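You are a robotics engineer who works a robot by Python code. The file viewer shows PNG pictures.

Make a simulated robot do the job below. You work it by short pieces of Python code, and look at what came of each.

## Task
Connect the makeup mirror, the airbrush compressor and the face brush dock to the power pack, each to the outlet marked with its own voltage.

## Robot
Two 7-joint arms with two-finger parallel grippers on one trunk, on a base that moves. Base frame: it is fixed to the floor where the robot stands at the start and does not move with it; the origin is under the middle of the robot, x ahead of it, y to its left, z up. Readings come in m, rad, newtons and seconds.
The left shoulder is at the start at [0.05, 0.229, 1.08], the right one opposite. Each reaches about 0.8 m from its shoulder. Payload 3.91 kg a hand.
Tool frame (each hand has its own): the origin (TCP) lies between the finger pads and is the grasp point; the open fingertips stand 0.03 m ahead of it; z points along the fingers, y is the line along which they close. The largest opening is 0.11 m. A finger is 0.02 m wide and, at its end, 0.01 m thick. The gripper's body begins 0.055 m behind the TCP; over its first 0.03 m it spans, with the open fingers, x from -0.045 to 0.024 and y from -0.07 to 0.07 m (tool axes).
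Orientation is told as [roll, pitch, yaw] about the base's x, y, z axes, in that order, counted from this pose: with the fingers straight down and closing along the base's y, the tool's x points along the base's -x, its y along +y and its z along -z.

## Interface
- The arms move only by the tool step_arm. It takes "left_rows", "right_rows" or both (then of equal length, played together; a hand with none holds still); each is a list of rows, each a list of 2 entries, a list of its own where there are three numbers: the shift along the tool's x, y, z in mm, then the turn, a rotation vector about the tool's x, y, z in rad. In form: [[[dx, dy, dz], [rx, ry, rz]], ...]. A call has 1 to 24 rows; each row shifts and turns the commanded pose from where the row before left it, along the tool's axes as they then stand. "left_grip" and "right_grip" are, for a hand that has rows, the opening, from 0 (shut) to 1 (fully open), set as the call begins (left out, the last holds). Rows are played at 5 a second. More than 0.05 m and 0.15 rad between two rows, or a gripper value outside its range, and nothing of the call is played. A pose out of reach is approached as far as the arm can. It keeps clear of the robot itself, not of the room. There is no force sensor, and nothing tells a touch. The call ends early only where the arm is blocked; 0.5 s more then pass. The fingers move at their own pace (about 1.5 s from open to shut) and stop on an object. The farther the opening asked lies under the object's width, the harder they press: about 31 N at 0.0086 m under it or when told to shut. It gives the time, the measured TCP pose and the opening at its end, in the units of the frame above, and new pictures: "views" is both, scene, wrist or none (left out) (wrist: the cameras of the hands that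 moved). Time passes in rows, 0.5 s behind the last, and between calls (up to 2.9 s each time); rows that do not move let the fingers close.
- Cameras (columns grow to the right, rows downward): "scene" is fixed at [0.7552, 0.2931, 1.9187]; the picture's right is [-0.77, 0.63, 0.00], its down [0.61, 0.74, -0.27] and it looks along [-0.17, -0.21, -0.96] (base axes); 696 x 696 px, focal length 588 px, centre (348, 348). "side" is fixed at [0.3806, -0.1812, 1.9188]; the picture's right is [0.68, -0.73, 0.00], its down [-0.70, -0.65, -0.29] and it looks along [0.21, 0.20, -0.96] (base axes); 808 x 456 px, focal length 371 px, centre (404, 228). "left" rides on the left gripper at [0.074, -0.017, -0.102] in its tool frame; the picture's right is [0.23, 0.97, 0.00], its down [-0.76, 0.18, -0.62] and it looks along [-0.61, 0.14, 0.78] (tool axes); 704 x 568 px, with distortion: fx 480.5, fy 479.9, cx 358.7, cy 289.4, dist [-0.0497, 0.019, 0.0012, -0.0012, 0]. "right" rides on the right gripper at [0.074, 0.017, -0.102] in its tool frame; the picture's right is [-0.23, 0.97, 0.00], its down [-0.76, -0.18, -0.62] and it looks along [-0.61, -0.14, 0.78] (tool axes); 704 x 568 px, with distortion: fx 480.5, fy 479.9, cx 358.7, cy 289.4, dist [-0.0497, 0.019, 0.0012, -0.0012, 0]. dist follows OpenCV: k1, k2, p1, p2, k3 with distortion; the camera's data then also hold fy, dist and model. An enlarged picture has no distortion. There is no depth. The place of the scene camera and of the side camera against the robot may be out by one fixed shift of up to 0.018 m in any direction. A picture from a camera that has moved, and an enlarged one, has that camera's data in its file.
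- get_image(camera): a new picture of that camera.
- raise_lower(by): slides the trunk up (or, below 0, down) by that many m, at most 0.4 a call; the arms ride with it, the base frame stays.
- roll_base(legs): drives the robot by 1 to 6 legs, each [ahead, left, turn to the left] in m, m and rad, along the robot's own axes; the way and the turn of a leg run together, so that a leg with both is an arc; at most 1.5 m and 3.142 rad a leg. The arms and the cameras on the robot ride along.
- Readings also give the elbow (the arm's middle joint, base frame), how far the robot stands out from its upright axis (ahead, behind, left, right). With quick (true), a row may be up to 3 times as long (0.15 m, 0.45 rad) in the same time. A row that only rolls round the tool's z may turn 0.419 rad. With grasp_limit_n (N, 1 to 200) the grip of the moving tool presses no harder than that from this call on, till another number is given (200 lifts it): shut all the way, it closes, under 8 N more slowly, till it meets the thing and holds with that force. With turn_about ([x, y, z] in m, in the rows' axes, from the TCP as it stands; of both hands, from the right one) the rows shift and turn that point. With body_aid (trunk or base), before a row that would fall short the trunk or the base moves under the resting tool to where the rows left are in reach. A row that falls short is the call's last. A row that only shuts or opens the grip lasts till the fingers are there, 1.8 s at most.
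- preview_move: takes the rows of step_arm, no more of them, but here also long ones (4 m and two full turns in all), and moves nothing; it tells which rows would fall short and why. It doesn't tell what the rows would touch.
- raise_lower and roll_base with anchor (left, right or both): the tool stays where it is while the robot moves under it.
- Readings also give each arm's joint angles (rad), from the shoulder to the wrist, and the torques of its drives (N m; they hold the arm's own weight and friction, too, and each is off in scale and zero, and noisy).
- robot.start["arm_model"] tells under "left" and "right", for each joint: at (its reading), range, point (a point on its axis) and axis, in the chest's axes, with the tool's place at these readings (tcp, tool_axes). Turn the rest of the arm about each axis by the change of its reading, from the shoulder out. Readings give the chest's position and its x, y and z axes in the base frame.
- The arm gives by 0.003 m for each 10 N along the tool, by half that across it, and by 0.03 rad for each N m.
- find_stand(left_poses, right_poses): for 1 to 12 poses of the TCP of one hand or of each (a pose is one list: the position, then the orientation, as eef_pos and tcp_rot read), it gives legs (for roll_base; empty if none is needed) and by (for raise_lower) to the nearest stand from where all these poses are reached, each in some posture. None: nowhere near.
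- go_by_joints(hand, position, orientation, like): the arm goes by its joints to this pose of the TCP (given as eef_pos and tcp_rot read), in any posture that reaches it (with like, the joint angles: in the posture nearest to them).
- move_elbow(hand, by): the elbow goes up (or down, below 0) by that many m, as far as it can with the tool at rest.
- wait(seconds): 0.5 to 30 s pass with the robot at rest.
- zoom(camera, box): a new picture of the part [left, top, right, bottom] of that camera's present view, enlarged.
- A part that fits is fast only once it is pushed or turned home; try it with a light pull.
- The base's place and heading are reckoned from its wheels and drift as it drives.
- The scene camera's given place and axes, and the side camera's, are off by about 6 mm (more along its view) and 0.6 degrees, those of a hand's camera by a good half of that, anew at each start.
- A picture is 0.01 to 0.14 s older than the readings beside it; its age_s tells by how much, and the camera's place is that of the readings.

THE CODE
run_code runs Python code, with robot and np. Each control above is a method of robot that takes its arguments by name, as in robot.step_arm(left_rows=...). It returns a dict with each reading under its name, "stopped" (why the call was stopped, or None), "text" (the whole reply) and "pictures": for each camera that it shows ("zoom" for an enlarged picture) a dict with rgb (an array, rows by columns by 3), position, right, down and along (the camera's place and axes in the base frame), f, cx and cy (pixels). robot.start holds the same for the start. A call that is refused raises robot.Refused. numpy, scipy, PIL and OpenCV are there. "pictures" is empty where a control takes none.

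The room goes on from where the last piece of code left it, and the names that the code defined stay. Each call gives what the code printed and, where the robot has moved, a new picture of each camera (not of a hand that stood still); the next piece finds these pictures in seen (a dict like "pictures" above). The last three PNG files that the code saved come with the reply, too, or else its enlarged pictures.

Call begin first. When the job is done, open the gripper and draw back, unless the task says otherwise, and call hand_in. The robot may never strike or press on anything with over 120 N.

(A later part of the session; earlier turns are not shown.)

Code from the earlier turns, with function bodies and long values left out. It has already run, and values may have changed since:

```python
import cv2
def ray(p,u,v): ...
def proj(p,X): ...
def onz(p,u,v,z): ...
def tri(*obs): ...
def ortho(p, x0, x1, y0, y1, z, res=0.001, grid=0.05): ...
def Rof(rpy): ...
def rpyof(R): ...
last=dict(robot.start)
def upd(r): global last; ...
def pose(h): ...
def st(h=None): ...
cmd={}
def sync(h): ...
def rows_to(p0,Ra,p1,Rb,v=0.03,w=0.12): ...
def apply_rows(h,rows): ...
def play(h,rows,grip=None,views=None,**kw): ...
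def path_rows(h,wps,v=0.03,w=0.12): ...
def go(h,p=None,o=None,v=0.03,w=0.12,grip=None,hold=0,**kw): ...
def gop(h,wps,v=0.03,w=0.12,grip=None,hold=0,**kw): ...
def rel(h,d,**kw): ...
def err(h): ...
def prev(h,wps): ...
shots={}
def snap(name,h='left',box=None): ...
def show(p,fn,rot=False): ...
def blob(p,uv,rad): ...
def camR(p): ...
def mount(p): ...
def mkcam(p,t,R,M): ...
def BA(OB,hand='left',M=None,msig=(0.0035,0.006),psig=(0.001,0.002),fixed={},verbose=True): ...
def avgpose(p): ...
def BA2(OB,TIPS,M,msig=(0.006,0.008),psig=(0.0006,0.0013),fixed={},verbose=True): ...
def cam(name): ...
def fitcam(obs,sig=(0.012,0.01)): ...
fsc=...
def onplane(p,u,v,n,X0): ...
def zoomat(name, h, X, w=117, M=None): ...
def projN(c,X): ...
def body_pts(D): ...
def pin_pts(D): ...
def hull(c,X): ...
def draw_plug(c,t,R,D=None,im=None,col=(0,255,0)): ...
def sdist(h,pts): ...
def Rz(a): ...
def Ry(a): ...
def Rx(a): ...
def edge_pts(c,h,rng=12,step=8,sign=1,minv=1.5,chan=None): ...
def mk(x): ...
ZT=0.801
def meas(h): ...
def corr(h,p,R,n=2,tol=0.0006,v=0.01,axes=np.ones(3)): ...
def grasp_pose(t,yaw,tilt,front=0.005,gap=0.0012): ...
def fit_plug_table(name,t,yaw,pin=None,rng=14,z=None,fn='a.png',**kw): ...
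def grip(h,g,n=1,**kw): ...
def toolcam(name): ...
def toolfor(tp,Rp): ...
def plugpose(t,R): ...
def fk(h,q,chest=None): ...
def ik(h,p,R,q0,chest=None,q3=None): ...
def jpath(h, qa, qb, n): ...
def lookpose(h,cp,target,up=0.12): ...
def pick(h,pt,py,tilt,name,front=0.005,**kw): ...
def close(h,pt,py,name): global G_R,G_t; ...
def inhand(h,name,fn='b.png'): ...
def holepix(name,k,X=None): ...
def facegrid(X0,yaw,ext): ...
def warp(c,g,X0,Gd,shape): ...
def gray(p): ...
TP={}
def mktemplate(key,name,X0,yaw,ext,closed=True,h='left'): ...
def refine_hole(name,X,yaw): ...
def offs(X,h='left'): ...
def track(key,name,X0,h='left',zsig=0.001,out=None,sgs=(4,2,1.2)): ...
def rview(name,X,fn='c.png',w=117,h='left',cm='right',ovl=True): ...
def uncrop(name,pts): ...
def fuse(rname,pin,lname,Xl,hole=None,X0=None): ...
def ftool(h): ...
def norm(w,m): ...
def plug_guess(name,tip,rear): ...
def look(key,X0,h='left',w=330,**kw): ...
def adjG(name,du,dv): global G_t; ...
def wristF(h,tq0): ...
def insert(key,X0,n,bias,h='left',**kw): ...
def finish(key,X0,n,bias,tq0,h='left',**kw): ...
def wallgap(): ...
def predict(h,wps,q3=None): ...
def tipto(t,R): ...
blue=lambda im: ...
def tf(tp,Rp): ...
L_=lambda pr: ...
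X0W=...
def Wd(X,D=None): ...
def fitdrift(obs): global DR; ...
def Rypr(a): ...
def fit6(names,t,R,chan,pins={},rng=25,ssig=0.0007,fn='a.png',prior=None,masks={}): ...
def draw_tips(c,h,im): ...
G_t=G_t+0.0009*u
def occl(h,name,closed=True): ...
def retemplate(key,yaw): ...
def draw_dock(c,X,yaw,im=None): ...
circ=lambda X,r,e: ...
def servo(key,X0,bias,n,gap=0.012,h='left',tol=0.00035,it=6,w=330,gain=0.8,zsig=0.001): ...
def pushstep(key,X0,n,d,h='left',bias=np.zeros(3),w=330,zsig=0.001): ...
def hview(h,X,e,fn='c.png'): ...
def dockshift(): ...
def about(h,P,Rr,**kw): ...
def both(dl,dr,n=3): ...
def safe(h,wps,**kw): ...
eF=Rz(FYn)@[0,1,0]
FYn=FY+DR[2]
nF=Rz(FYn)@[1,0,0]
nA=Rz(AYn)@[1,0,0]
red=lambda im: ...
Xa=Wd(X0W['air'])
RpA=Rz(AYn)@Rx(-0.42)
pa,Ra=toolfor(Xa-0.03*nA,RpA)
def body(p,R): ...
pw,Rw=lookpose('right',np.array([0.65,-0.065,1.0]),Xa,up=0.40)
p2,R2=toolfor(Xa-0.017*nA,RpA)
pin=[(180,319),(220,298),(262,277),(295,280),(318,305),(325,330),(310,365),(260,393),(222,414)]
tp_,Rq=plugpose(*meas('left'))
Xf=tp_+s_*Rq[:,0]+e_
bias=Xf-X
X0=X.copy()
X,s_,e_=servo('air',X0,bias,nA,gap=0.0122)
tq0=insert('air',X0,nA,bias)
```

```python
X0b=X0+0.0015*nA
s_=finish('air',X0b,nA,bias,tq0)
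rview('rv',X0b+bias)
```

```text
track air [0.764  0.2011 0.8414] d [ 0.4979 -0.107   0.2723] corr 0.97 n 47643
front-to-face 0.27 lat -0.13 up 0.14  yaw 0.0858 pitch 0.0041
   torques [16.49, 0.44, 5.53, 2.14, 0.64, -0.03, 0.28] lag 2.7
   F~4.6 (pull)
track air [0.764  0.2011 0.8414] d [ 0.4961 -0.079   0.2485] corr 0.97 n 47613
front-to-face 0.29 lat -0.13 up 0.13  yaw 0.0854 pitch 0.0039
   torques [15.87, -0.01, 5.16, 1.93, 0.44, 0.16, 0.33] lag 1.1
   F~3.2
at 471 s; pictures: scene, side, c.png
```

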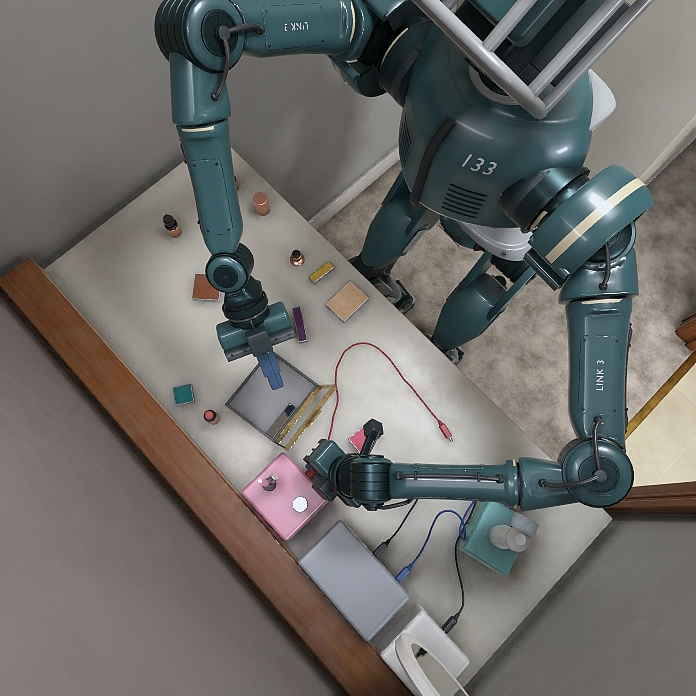

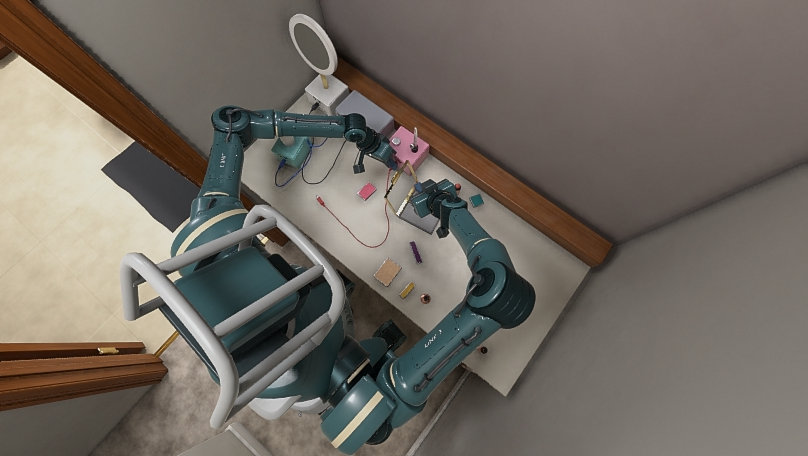

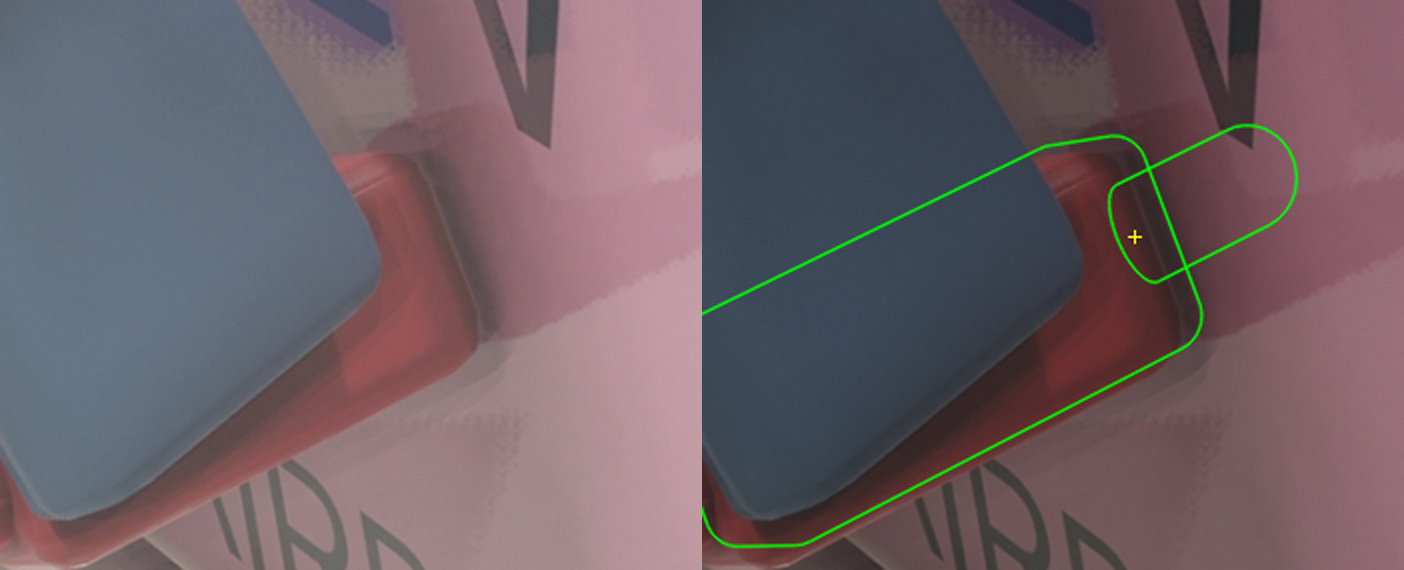

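```python
rel('left',nA*0.0015,v=0.001,hold=1)
grip('left',0.27,n=2)
p,R=cmd['left'];go('left',p-0.035*R[:,2],None,v=0.008)
rel('left',[-0.03,0.02,0.04],v=0.015,hold=1)
zoomat('k1','right',X0b-0.01*nA,w=150); show(shots['k1'],'a.png',rot=True)
s2=robot.get_image(camera='scene')['pictures']['scene'];show(ortho(fsc(s2),0.38,0.9,-0.05,0.65,ZT+0.003,res=0.0008),'b.png');st()
```

```text
left [0.6981, 0.2454, 0.9373] [-0.428, -0.183, 0.169] op 0.0297 elb [0.4187, 0.5017, 1.1452] q [1.344, 1.115, -1.515, 1.824, 1.59, -1.014, 0.801]
right [0.702, 0.0462, 0.9775] [0.004, -0.779, 1.251] op 0.0 elb [0.5351, -0.2478, 1.3256] q [2.117, 0.103, -2.545, 1.703, -2.337, -0.185, -1.885]
base [0.2151, 0.0025, -0.013] chest [0.2122, 0.0055, 1.1788] out [0.537, 0.295, 0.562, 0.31] t 475.3
at 475 s; pictures: scene, left, side, a.png, b.png
```

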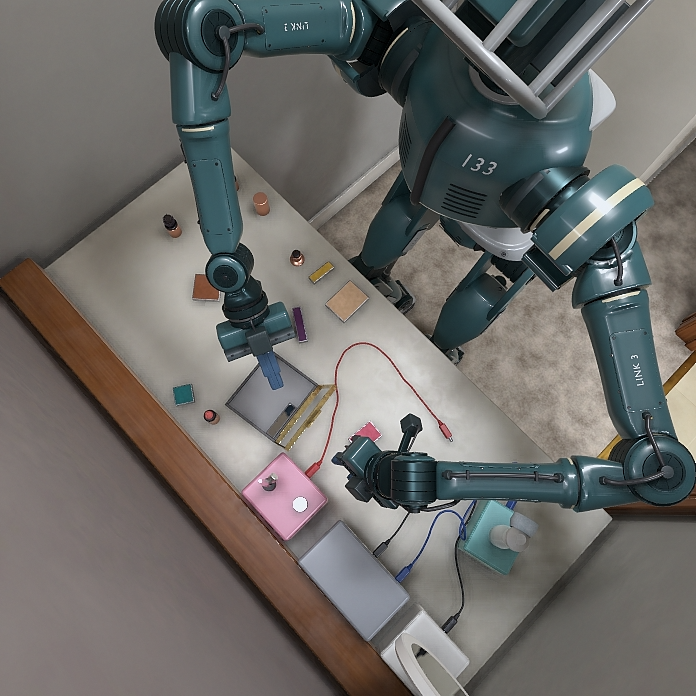

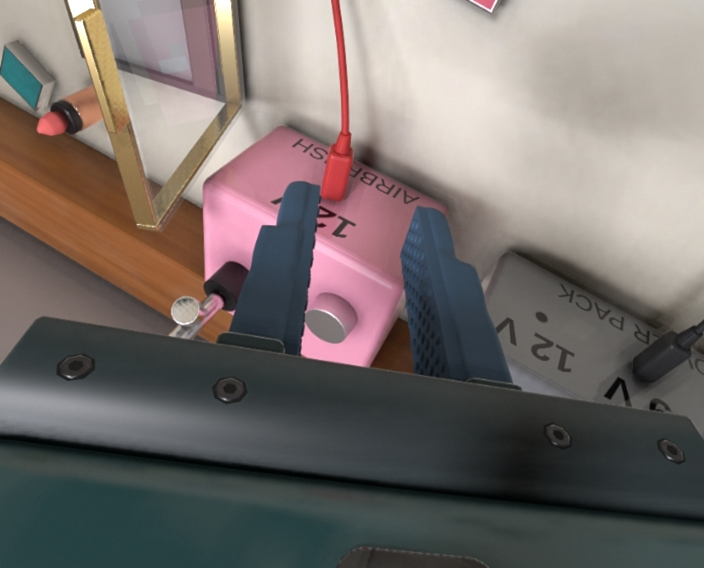

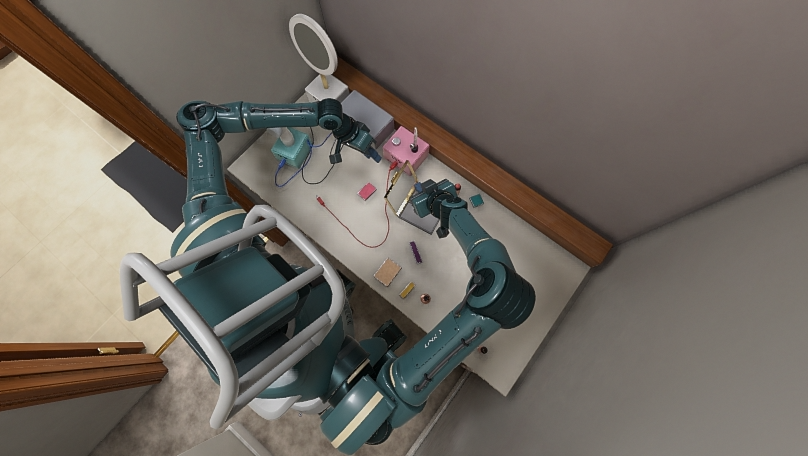

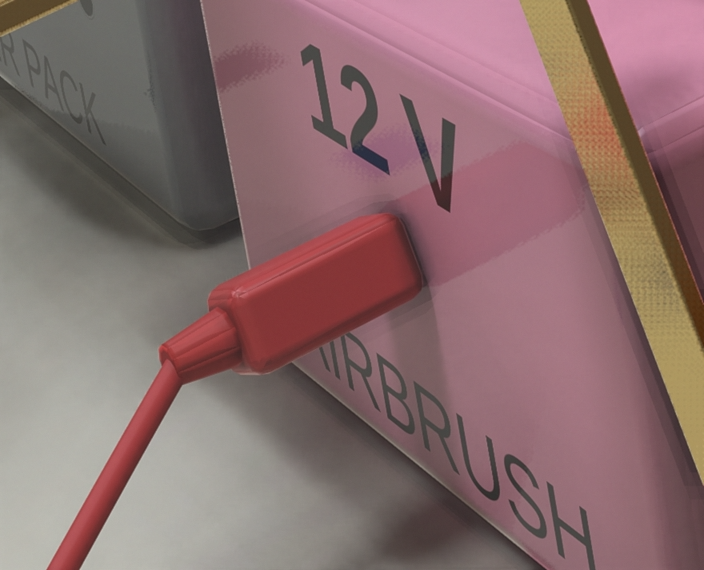

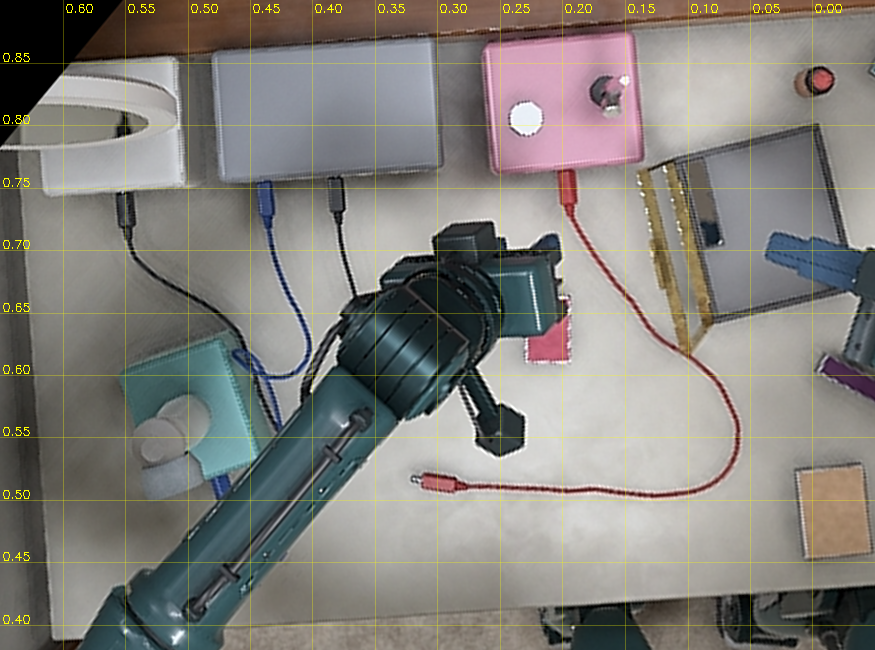

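```python
pt=np.array([0.5155,0.3135,ZT+0.0057]);py=1.44
gp,gR=grasp_pose(pt,py,0.2,0.007);print(gp)
wps=[((0.63,0.27,0.96),[0,-0.2,0.5]),((0.56,0.285,0.93),[0,-0.2,1.1]),(gp+[0,0,0.05],gR)]
predict('left',wps+[(gp,gR)])
print(robot.preview_move(left_rows=path_rows('left',wps+[(gp,gR)],v=0.3,w=0.8))['text'])
for w in wps:
    safe('left',[w],v=0.02,grip=0.33,hold=1); print(np.round(last['left_elbow'],3),np.round(last['left_joint angles'],2),np.round(wallgap(),3))
    if wallgap()[0]<0.03: raise RuntimeError('wall')
zoomat('z1','left',pt,w=300); pt,py=fit_plug_table('z1',pt,py,rng=14,chan=red)
```

```text
[0.5125 0.2909 0.8336]
[0.63 0.27 0.96] q [ 1.42  1.1  -1.52  2.12  1.28 -1.53  1.54] err 0.000 elbow [0.426 0.499 1.157] wrist [0.597 0.252 1.146]
[0.56  0.285 0.93 ] q [ 1.3   1.19 -1.52  2.3   1.21 -1.61  2.23] err 0.000 elbow [0.397 0.513 1.144] wrist [0.543 0.251 1.116]
[0.513 0.291 0.884] q [ 1.1   1.24 -1.52  2.37  1.08 -1.59  2.62] err 0.000 elbow [0.377 0.519 1.125] wrist [0.508 0.254 1.07 ]
[0.513 0.291 0.834] q [ 0.94  1.19 -1.52  2.28  0.94 -1.51  2.62] err 0.000 elbow [0.378 0.512 1.1  ] wrist [0.508 0.254 1.02 ]
every row is in reach
[0.425 0.499 1.168] [ 1.46  1.11 -1.58  2.12  1.27 -1.5   1.54] [0.077 0.207]
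[0.399 0.513 1.157] [ 1.35  1.19 -1.59  2.3   1.2  -1.58  2.23] [0.065 0.206]
[0.383 0.517 1.138] [ 1.25  1.23 -1.7   2.36  1.08 -1.53  2.65] [0.06  0.207]
plug [0.5149 0.3132 0.8067] 1.4293862548025489 52
at 480 s; pictures: scene, left, side, a.png
```

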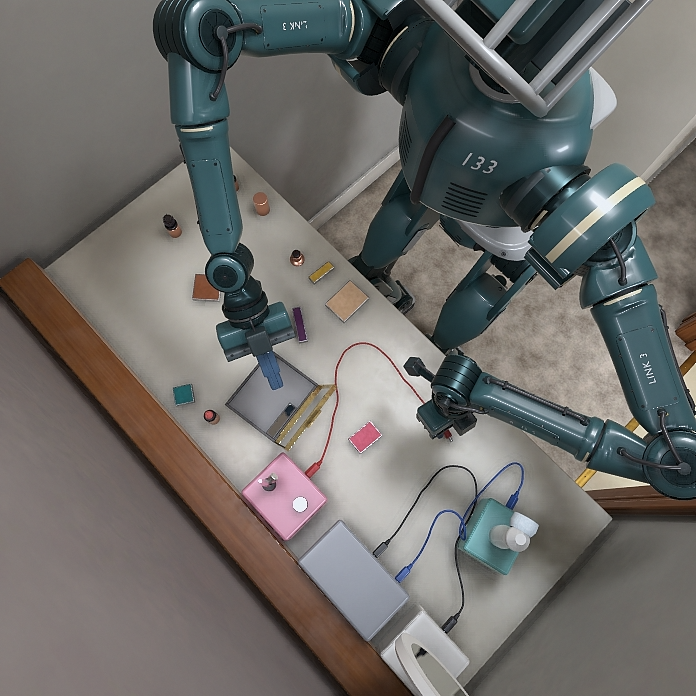

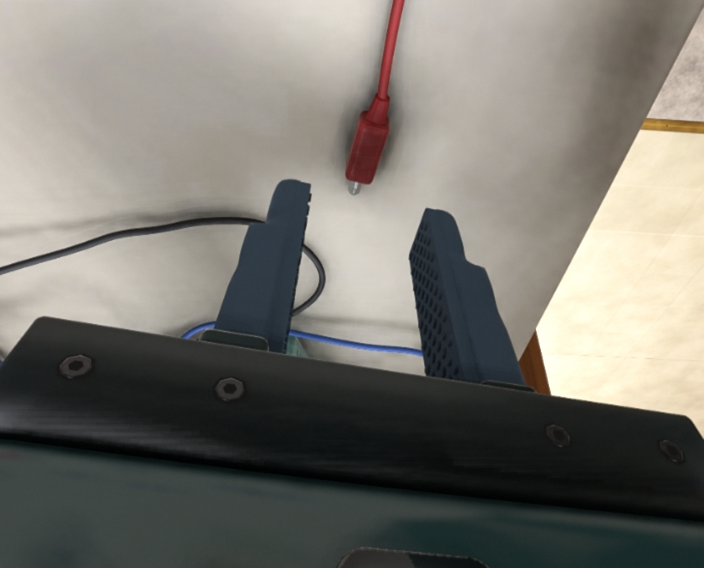

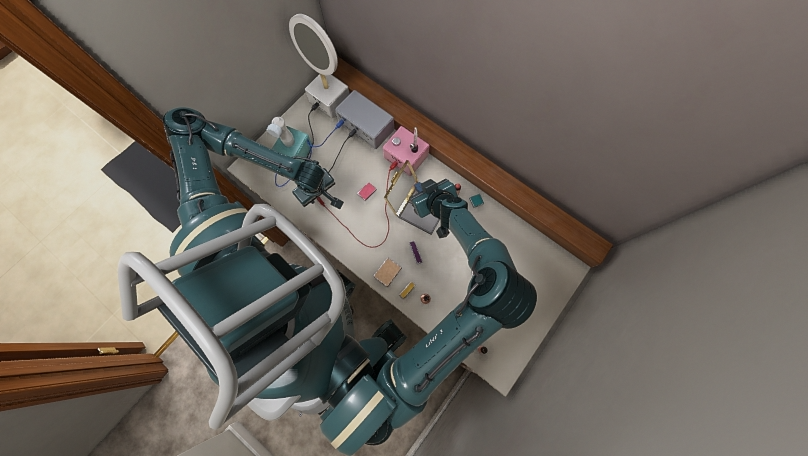

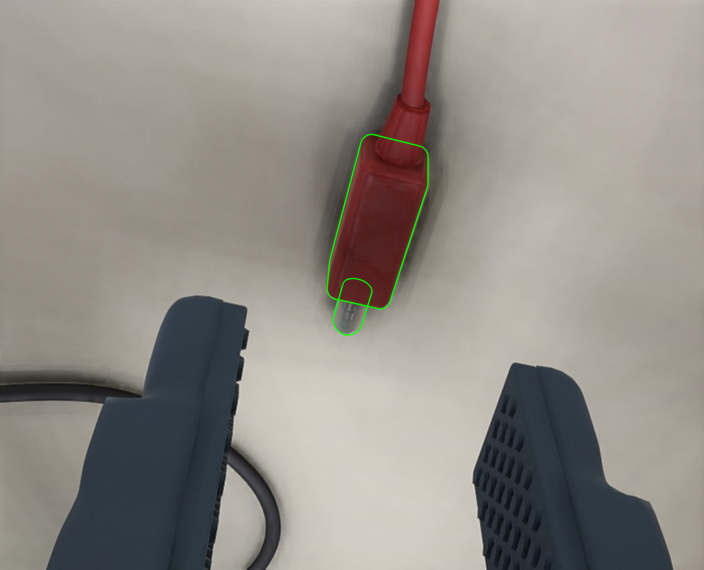

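```python
gp,gR=grasp_pose(pt,py,0.2,0.007)
go('left',gp+[0,0,0.02],gR,v=0.01,hold=1)
zoomat('z2','left',pt-Rz(py)@[0.008,0,0],w=200); pt,py=fit_plug_table('z2',pt,py,rng=14,chan=red,fn='b.png')
pt,py=pick('left',pt,py,0.2,'z3',front=0.007,chan=red)
close('left',pt,py,'z4'); G_t[1]=-0.0004
inhand('left','z4'); st(); print(G_t)
```

```text
plug [0.5156 0.3144 0.8067] 1.4160733971288872 63
 corr [-0.9298 -0.4214 -0.5502] [ 1.4548  3.5244 -0.6065]
 final [ 0.5586 -0.1669 -0.479 ] [-2.9116 -2.3612  0.059 ]
at grasp err [-0.5167 -0.509  -1.3068]
plug [0.5152 0.3133 0.8067] 1.4139936629643322 87
opening 0.0108
G [-0.0166 -0.0003  0.0295] [0.003  0.2016 0.0017]
left [0.5093, 0.2901, 0.8615] [0.004, -0.202, 1.415] op 0.0108 elb [0.386, 0.5153, 1.1335] q [1.182, 1.216, -1.709, 2.34, 1.014, -1.494, 2.637]
right [0.7021, 0.0462, 0.9775] [0.004, -0.779, 1.251] op 0.0 elb [0.5337, -0.2502, 1.3244] q [2.105, 0.105, -2.541, 1.7, -2.339, -0.18, -1.892]
base [0.2151, 0.0025, -0.013] chest [0.2115, 0.0055, 1.1813] out [0.537, 0.295, 0.574, 0.311] t 485.4
[-0.0166 -0.0004  0.0295]
at 485 s; pictures: scene, left, side, a.png, b.png
```

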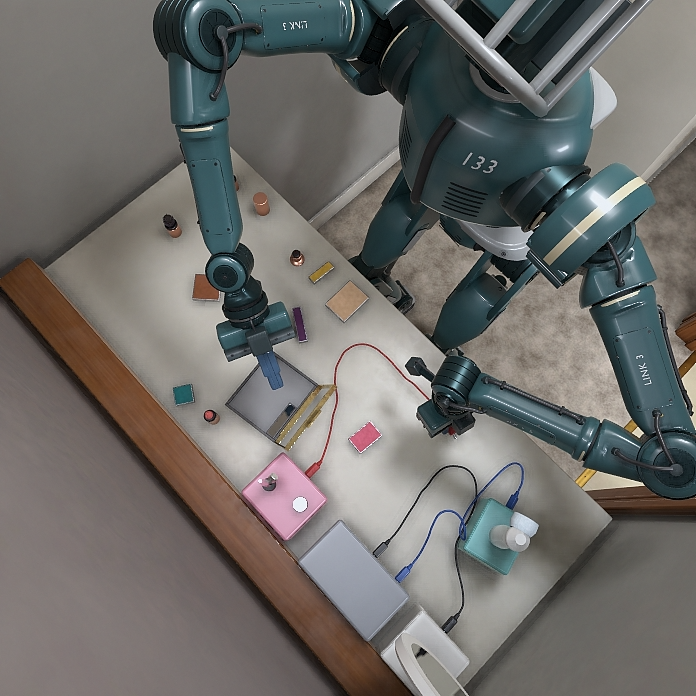

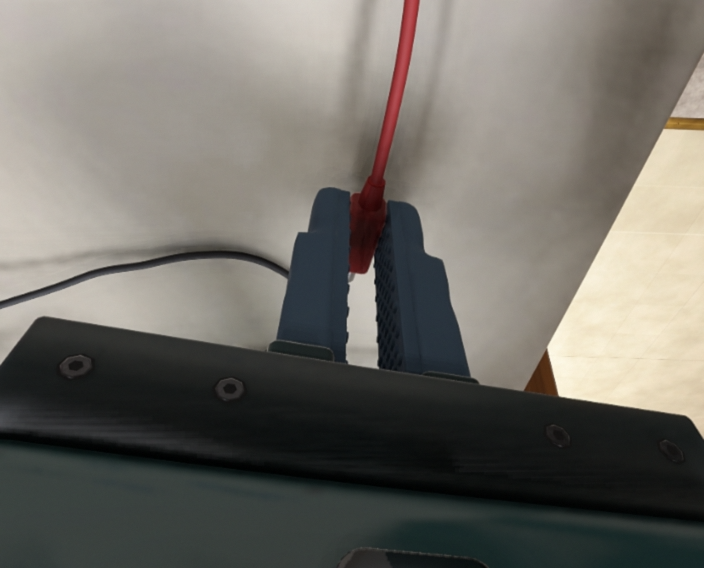

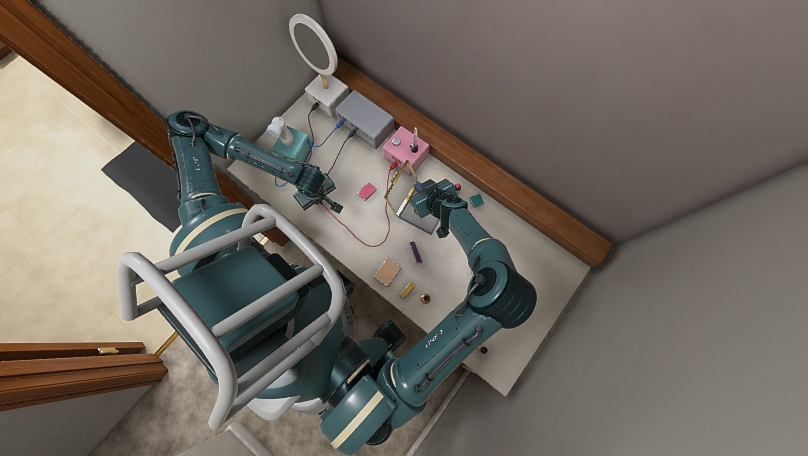

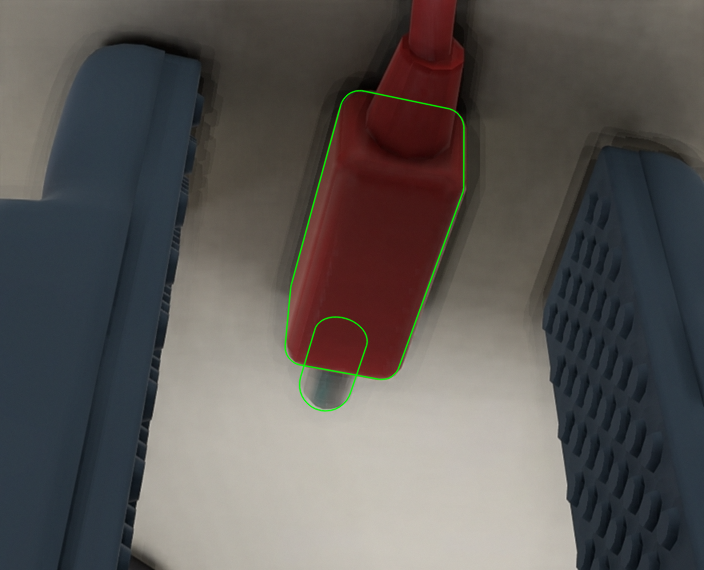

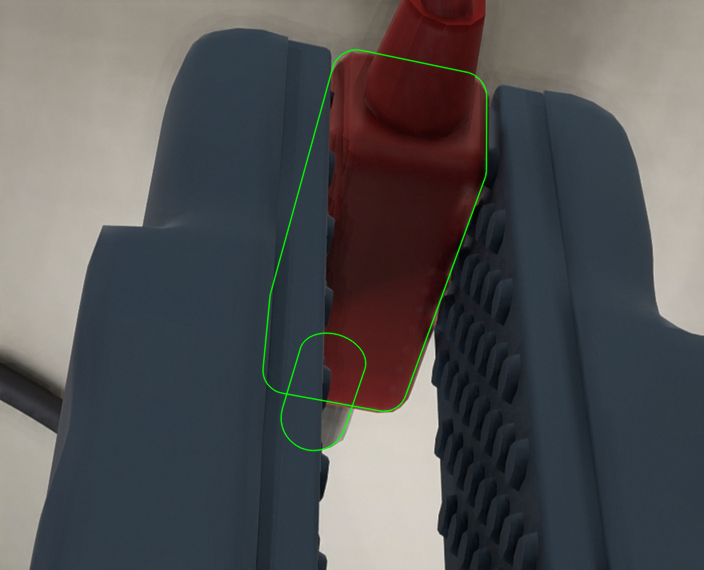

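```python
adjG('z4',1.5,1.5)
X0=Wd(X0W['p12']);p1,R1=toolfor(X0-0.028*nF,Rz(FYn));print(X0,p1)
wps=[((0.55,0.295,0.92),[0,-0.2,1.0]),((0.63,0.315,0.95),[0,-0.2,0.35]),(p1+[-0.01,0,0.06],R1)]
for w in wps:
    safe('left',[w],v=0.012,w=0.1); print(np.round(last['left_elbow'],3),np.round(last['left_joint angles'],2),np.round(wallgap(),3))
pw,Rw=lookpose('right',np.array([0.645,0.03,1.04]),X0,up=0.36);print(pw,rpyof(Rw))
w2=[(cmd['right'][0]+[0,0.02,0.04],None),(pw,Rw)]
predict('right',[(pw,Rw)])
print(robot.preview_move(right_rows=path_rows('right',w2,v=0.3,w=0.8))['text'])
```

```text
adj [0.1326 0.1478]
[0.7613 0.3247 0.8415] [0.711  0.3214 0.867 ]
[0.382 0.518 1.157] [ 1.3   1.25 -1.62  2.33  1.13 -1.52  2.12] [0.057 0.205]
[0.385 0.517 1.162] [ 1.4   1.24 -1.53  2.09  1.27 -1.43  1.24] [0.057 0.207]
[0.427 0.5   1.15 ] [ 1.41  1.1  -1.58  1.79  1.32 -1.3   0.81] [0.077 0.208]
[0.6941 0.1408 1.0054] [ 0.     -0.6902  1.286 ]
[0.694 0.141 1.005] q [ 2.22 -0.23 -2.54  1.5  -2.6  -0.3  -1.32] err 0.000 elbow [ 0.507 -0.146  1.346] wrist [0.66  0.025 1.152]
every row is in reach
at 491 s; pictures: scene, left, side
```

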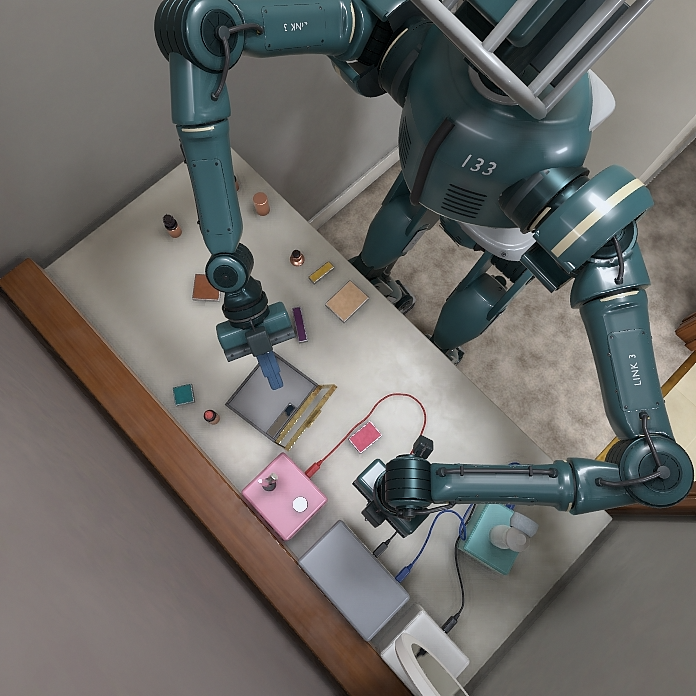

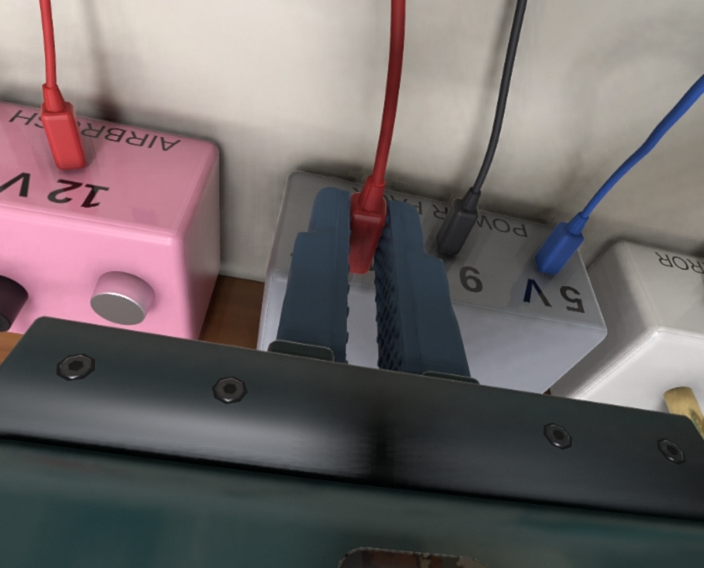

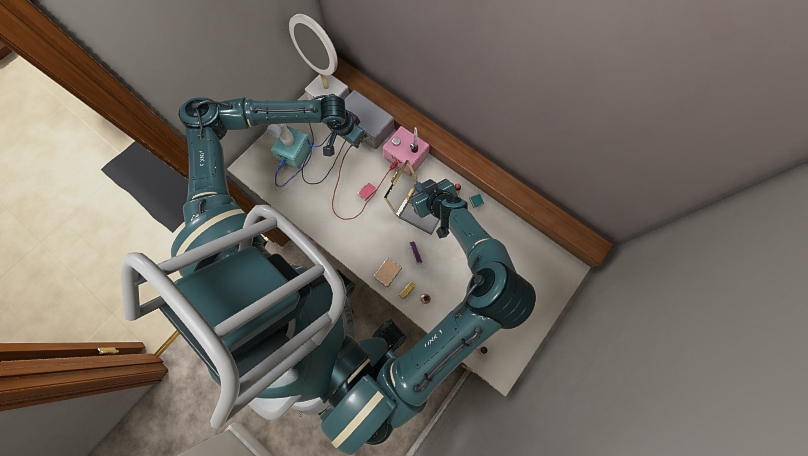

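```python
safe('right',w2,v=0.012,hold=1);print(np.round(last['right_joint angles'],2),wallgap())
safe('left',[(p1+[0,0,0.02],R1),(p1,R1)],v=0.01,hold=1)
p2,R2=toolfor(X0-0.017*nF,Rz(FYn))
go('left',p2,R2,v=0.005,hold=1); corr('left',p2,R2,n=1)
X=look('p12',X0)
rview('rv',X); inhand('left','z6')
```

```text
[ 2.23 -0.24 -2.57  1.51 -2.48 -0.3  -1.43] (0.07650000000000001, 0.22250000000000003)
 corr [ 1.7209 -0.2586  2.0542] [-2.2893  0.067  -2.4009]
 final [-1.9681 -0.8157 -1.0958] [-4.8871  1.3663 -0.3278]
track p12 [0.7632 0.3249 0.8414] d [ 1.9861  0.234  -0.0395] corr 0.84 n 14977
front-to-face 16.93 lat -0.72 up -1.20  yaw 0.0672 pitch 0.0017
at 497 s; pictures: scene, right, left, side, a.png, c.png, b.png
```

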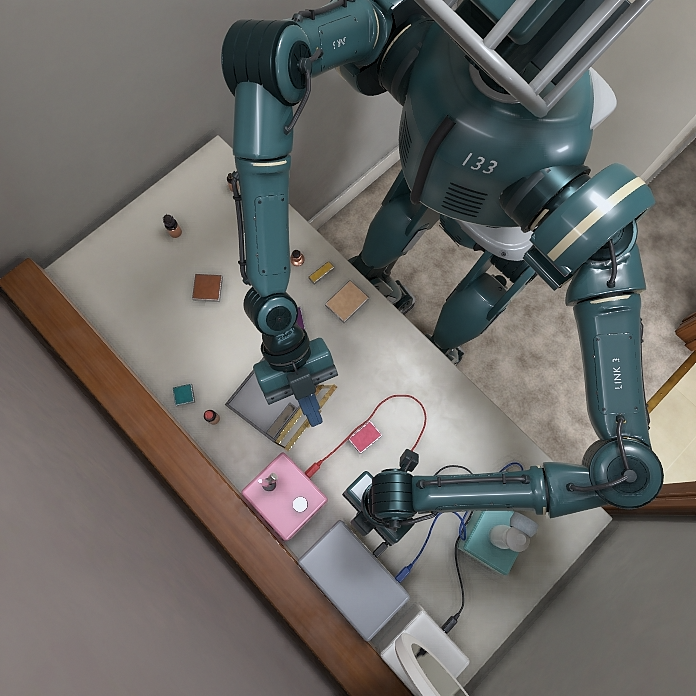

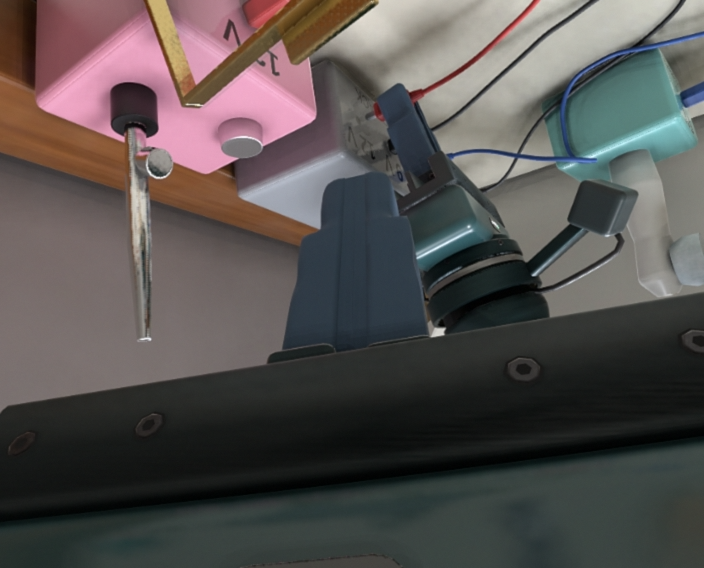

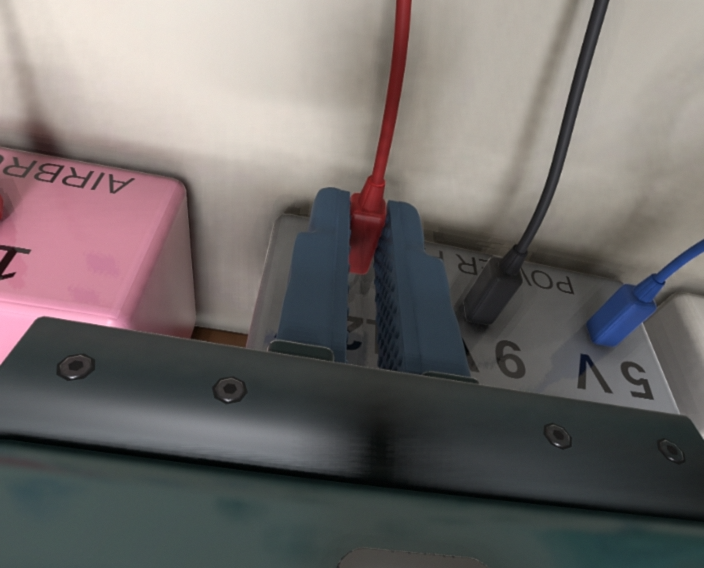

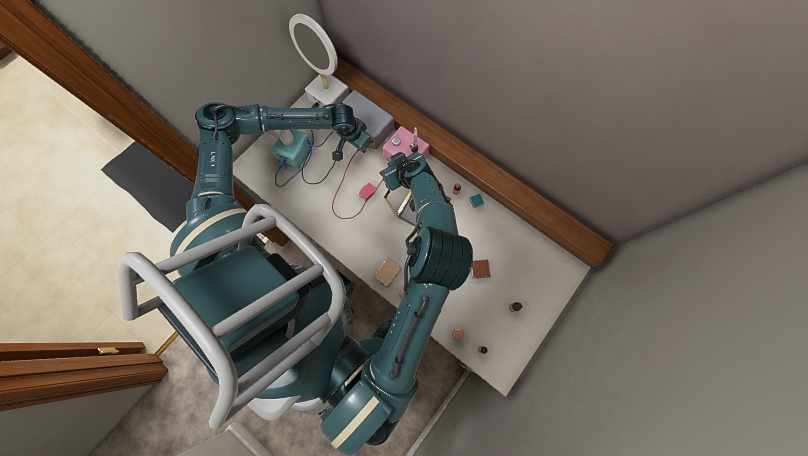

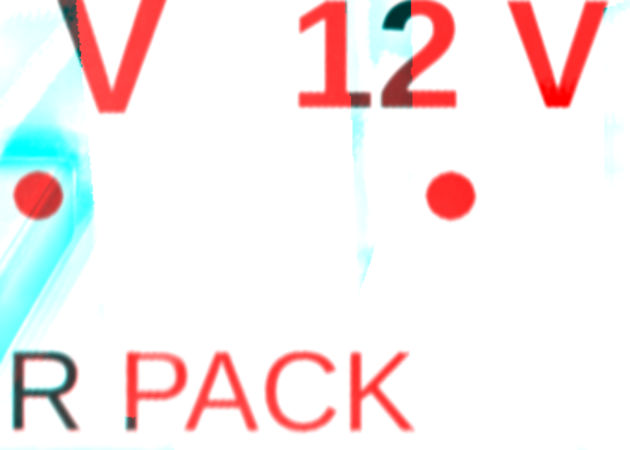

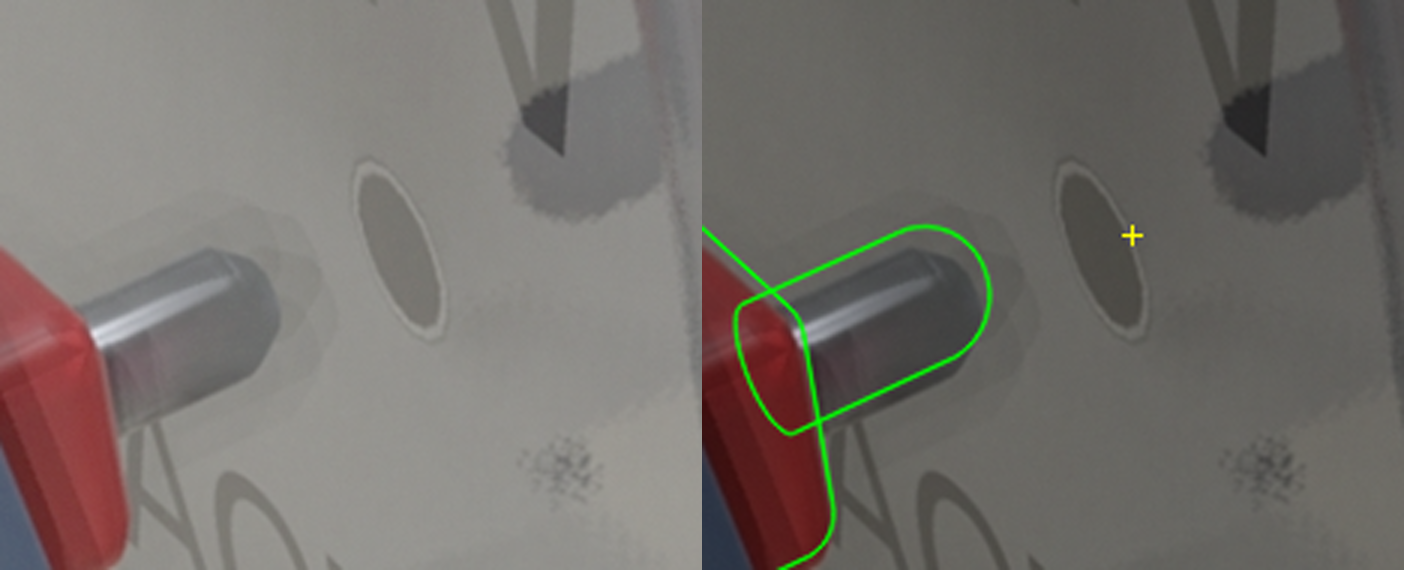

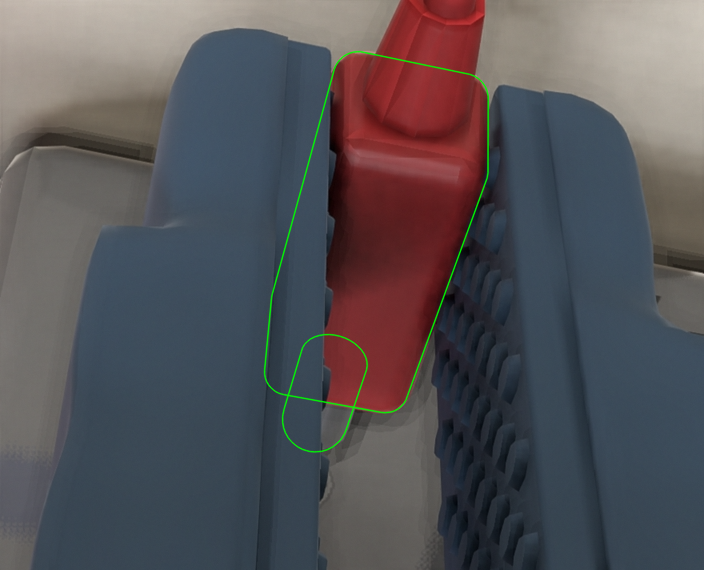

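```python
m=TP['p12']['m0'].copy();H_,W_=m.shape;m[int(H_*0.05):int(H_*0.74),:int(W_*0.19)]=False;m[int(H_*0.7):,:int(W_*0.04)]=False;TP['p12']['m']=m
X0=X.copy();X=look('p12',X0)
pin=[(85,303),(140,279),(200,251),(235,252),(265,275),(279,315),(262,360),(235,380),(180,405),(125,431)]
s_,e_=fuse('rv',pin,'tp',X,hole=(400,248))
tp_,Rq=plugpose(*meas('left'));Xf=tp_+s_*Rq[:,0]+e_;bias=Xf-X;print('bias',bias*1000);X0=X.copy()
X,s_,e_=servo('p12',X0,bias,nF,gap=0.0125)
rview('rv',X+bias); inhand('left','z6')
c=cam('z6');im=draw_plug(c,*plugpose(*avgpose(shots['z6'])));cv2.polylines(im,[np.round(projN(c,circ(X+bias,0.0032,eF))*16).astype(np.int32)],True,(255,255,0),1,cv2.LINE_AA,4);show(cv2.resize(np.hstack([c['rgb'][350:540,240:440],im[350:540,240:440]]),None,fx=3,fy=3,interpolation=cv2.INTER_CUBIC),'b.png')
```

```text
track p12 [0.7636 0.3253 0.8411] d [ 0.3588  0.3623 -0.2881] corr 0.90 n 15084
front-to-face 17.32 lat -0.38 up -1.49  yaw 0.0672 pitch 0.0017
pin shift [ 3.0935 -7.194 ] res mm [ 0.0026 -0.0082  0.0006  0.0096] X [0.7624 0.325  0.8422]
front-to-face 16.07 lat -0.56 up -0.42  yaw 0.0672 pitch 0.0017
bias [-1.2358 -0.269   1.0639]
track p12 [0.7636 0.3253 0.8411] d [ 0.0088 -0.0046 -0.0092] corr 0.90 n 15027
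front-to-face 16.07 lat -0.57 up -0.43  yaw 0.0672 pitch 0.0017
track p12 [0.763  0.3248 0.8404] d [-0.5575 -0.4903 -0.7393] corr 0.90 n 15515
front-to-face 13.59 lat -0.09 up -0.39  yaw 0.0676 pitch 0.0008
track p12 [0.7628 0.3243 0.8411] d [-0.7981 -0.96   -0.0393] corr 0.90 n 15854
front-to-face 12.02 lat -0.11 up -0.41  yaw 0.0688 pitch 0.0014
track p12 [0.7631 0.3261 0.8411] d [-0.4657  0.8794 -0.0276] corr 0.89 n 15602
front-to-face 12.27 lat 0.01 up 0.51  yaw 0.0671 pitch 0.0017
track p12 [0.7634 0.3243 0.8408] d [-0.2167 -0.9948 -0.3731] corr 0.90 n 14426
front-to-face 13.28 lat 1.09 up -0.69  yaw 0.0665 pitch 0.0017
track p12 [0.7633 0.3245 0.8409] d [-0.3372 -0.8013 -0.2049] corr 0.89 n 15672
front-to-face 12.23 lat -0.01 up 0.52  yaw 0.0669 pitch 0.0018
at 501 s; pictures: scene, left, side, a.png, c.png, b.png
```

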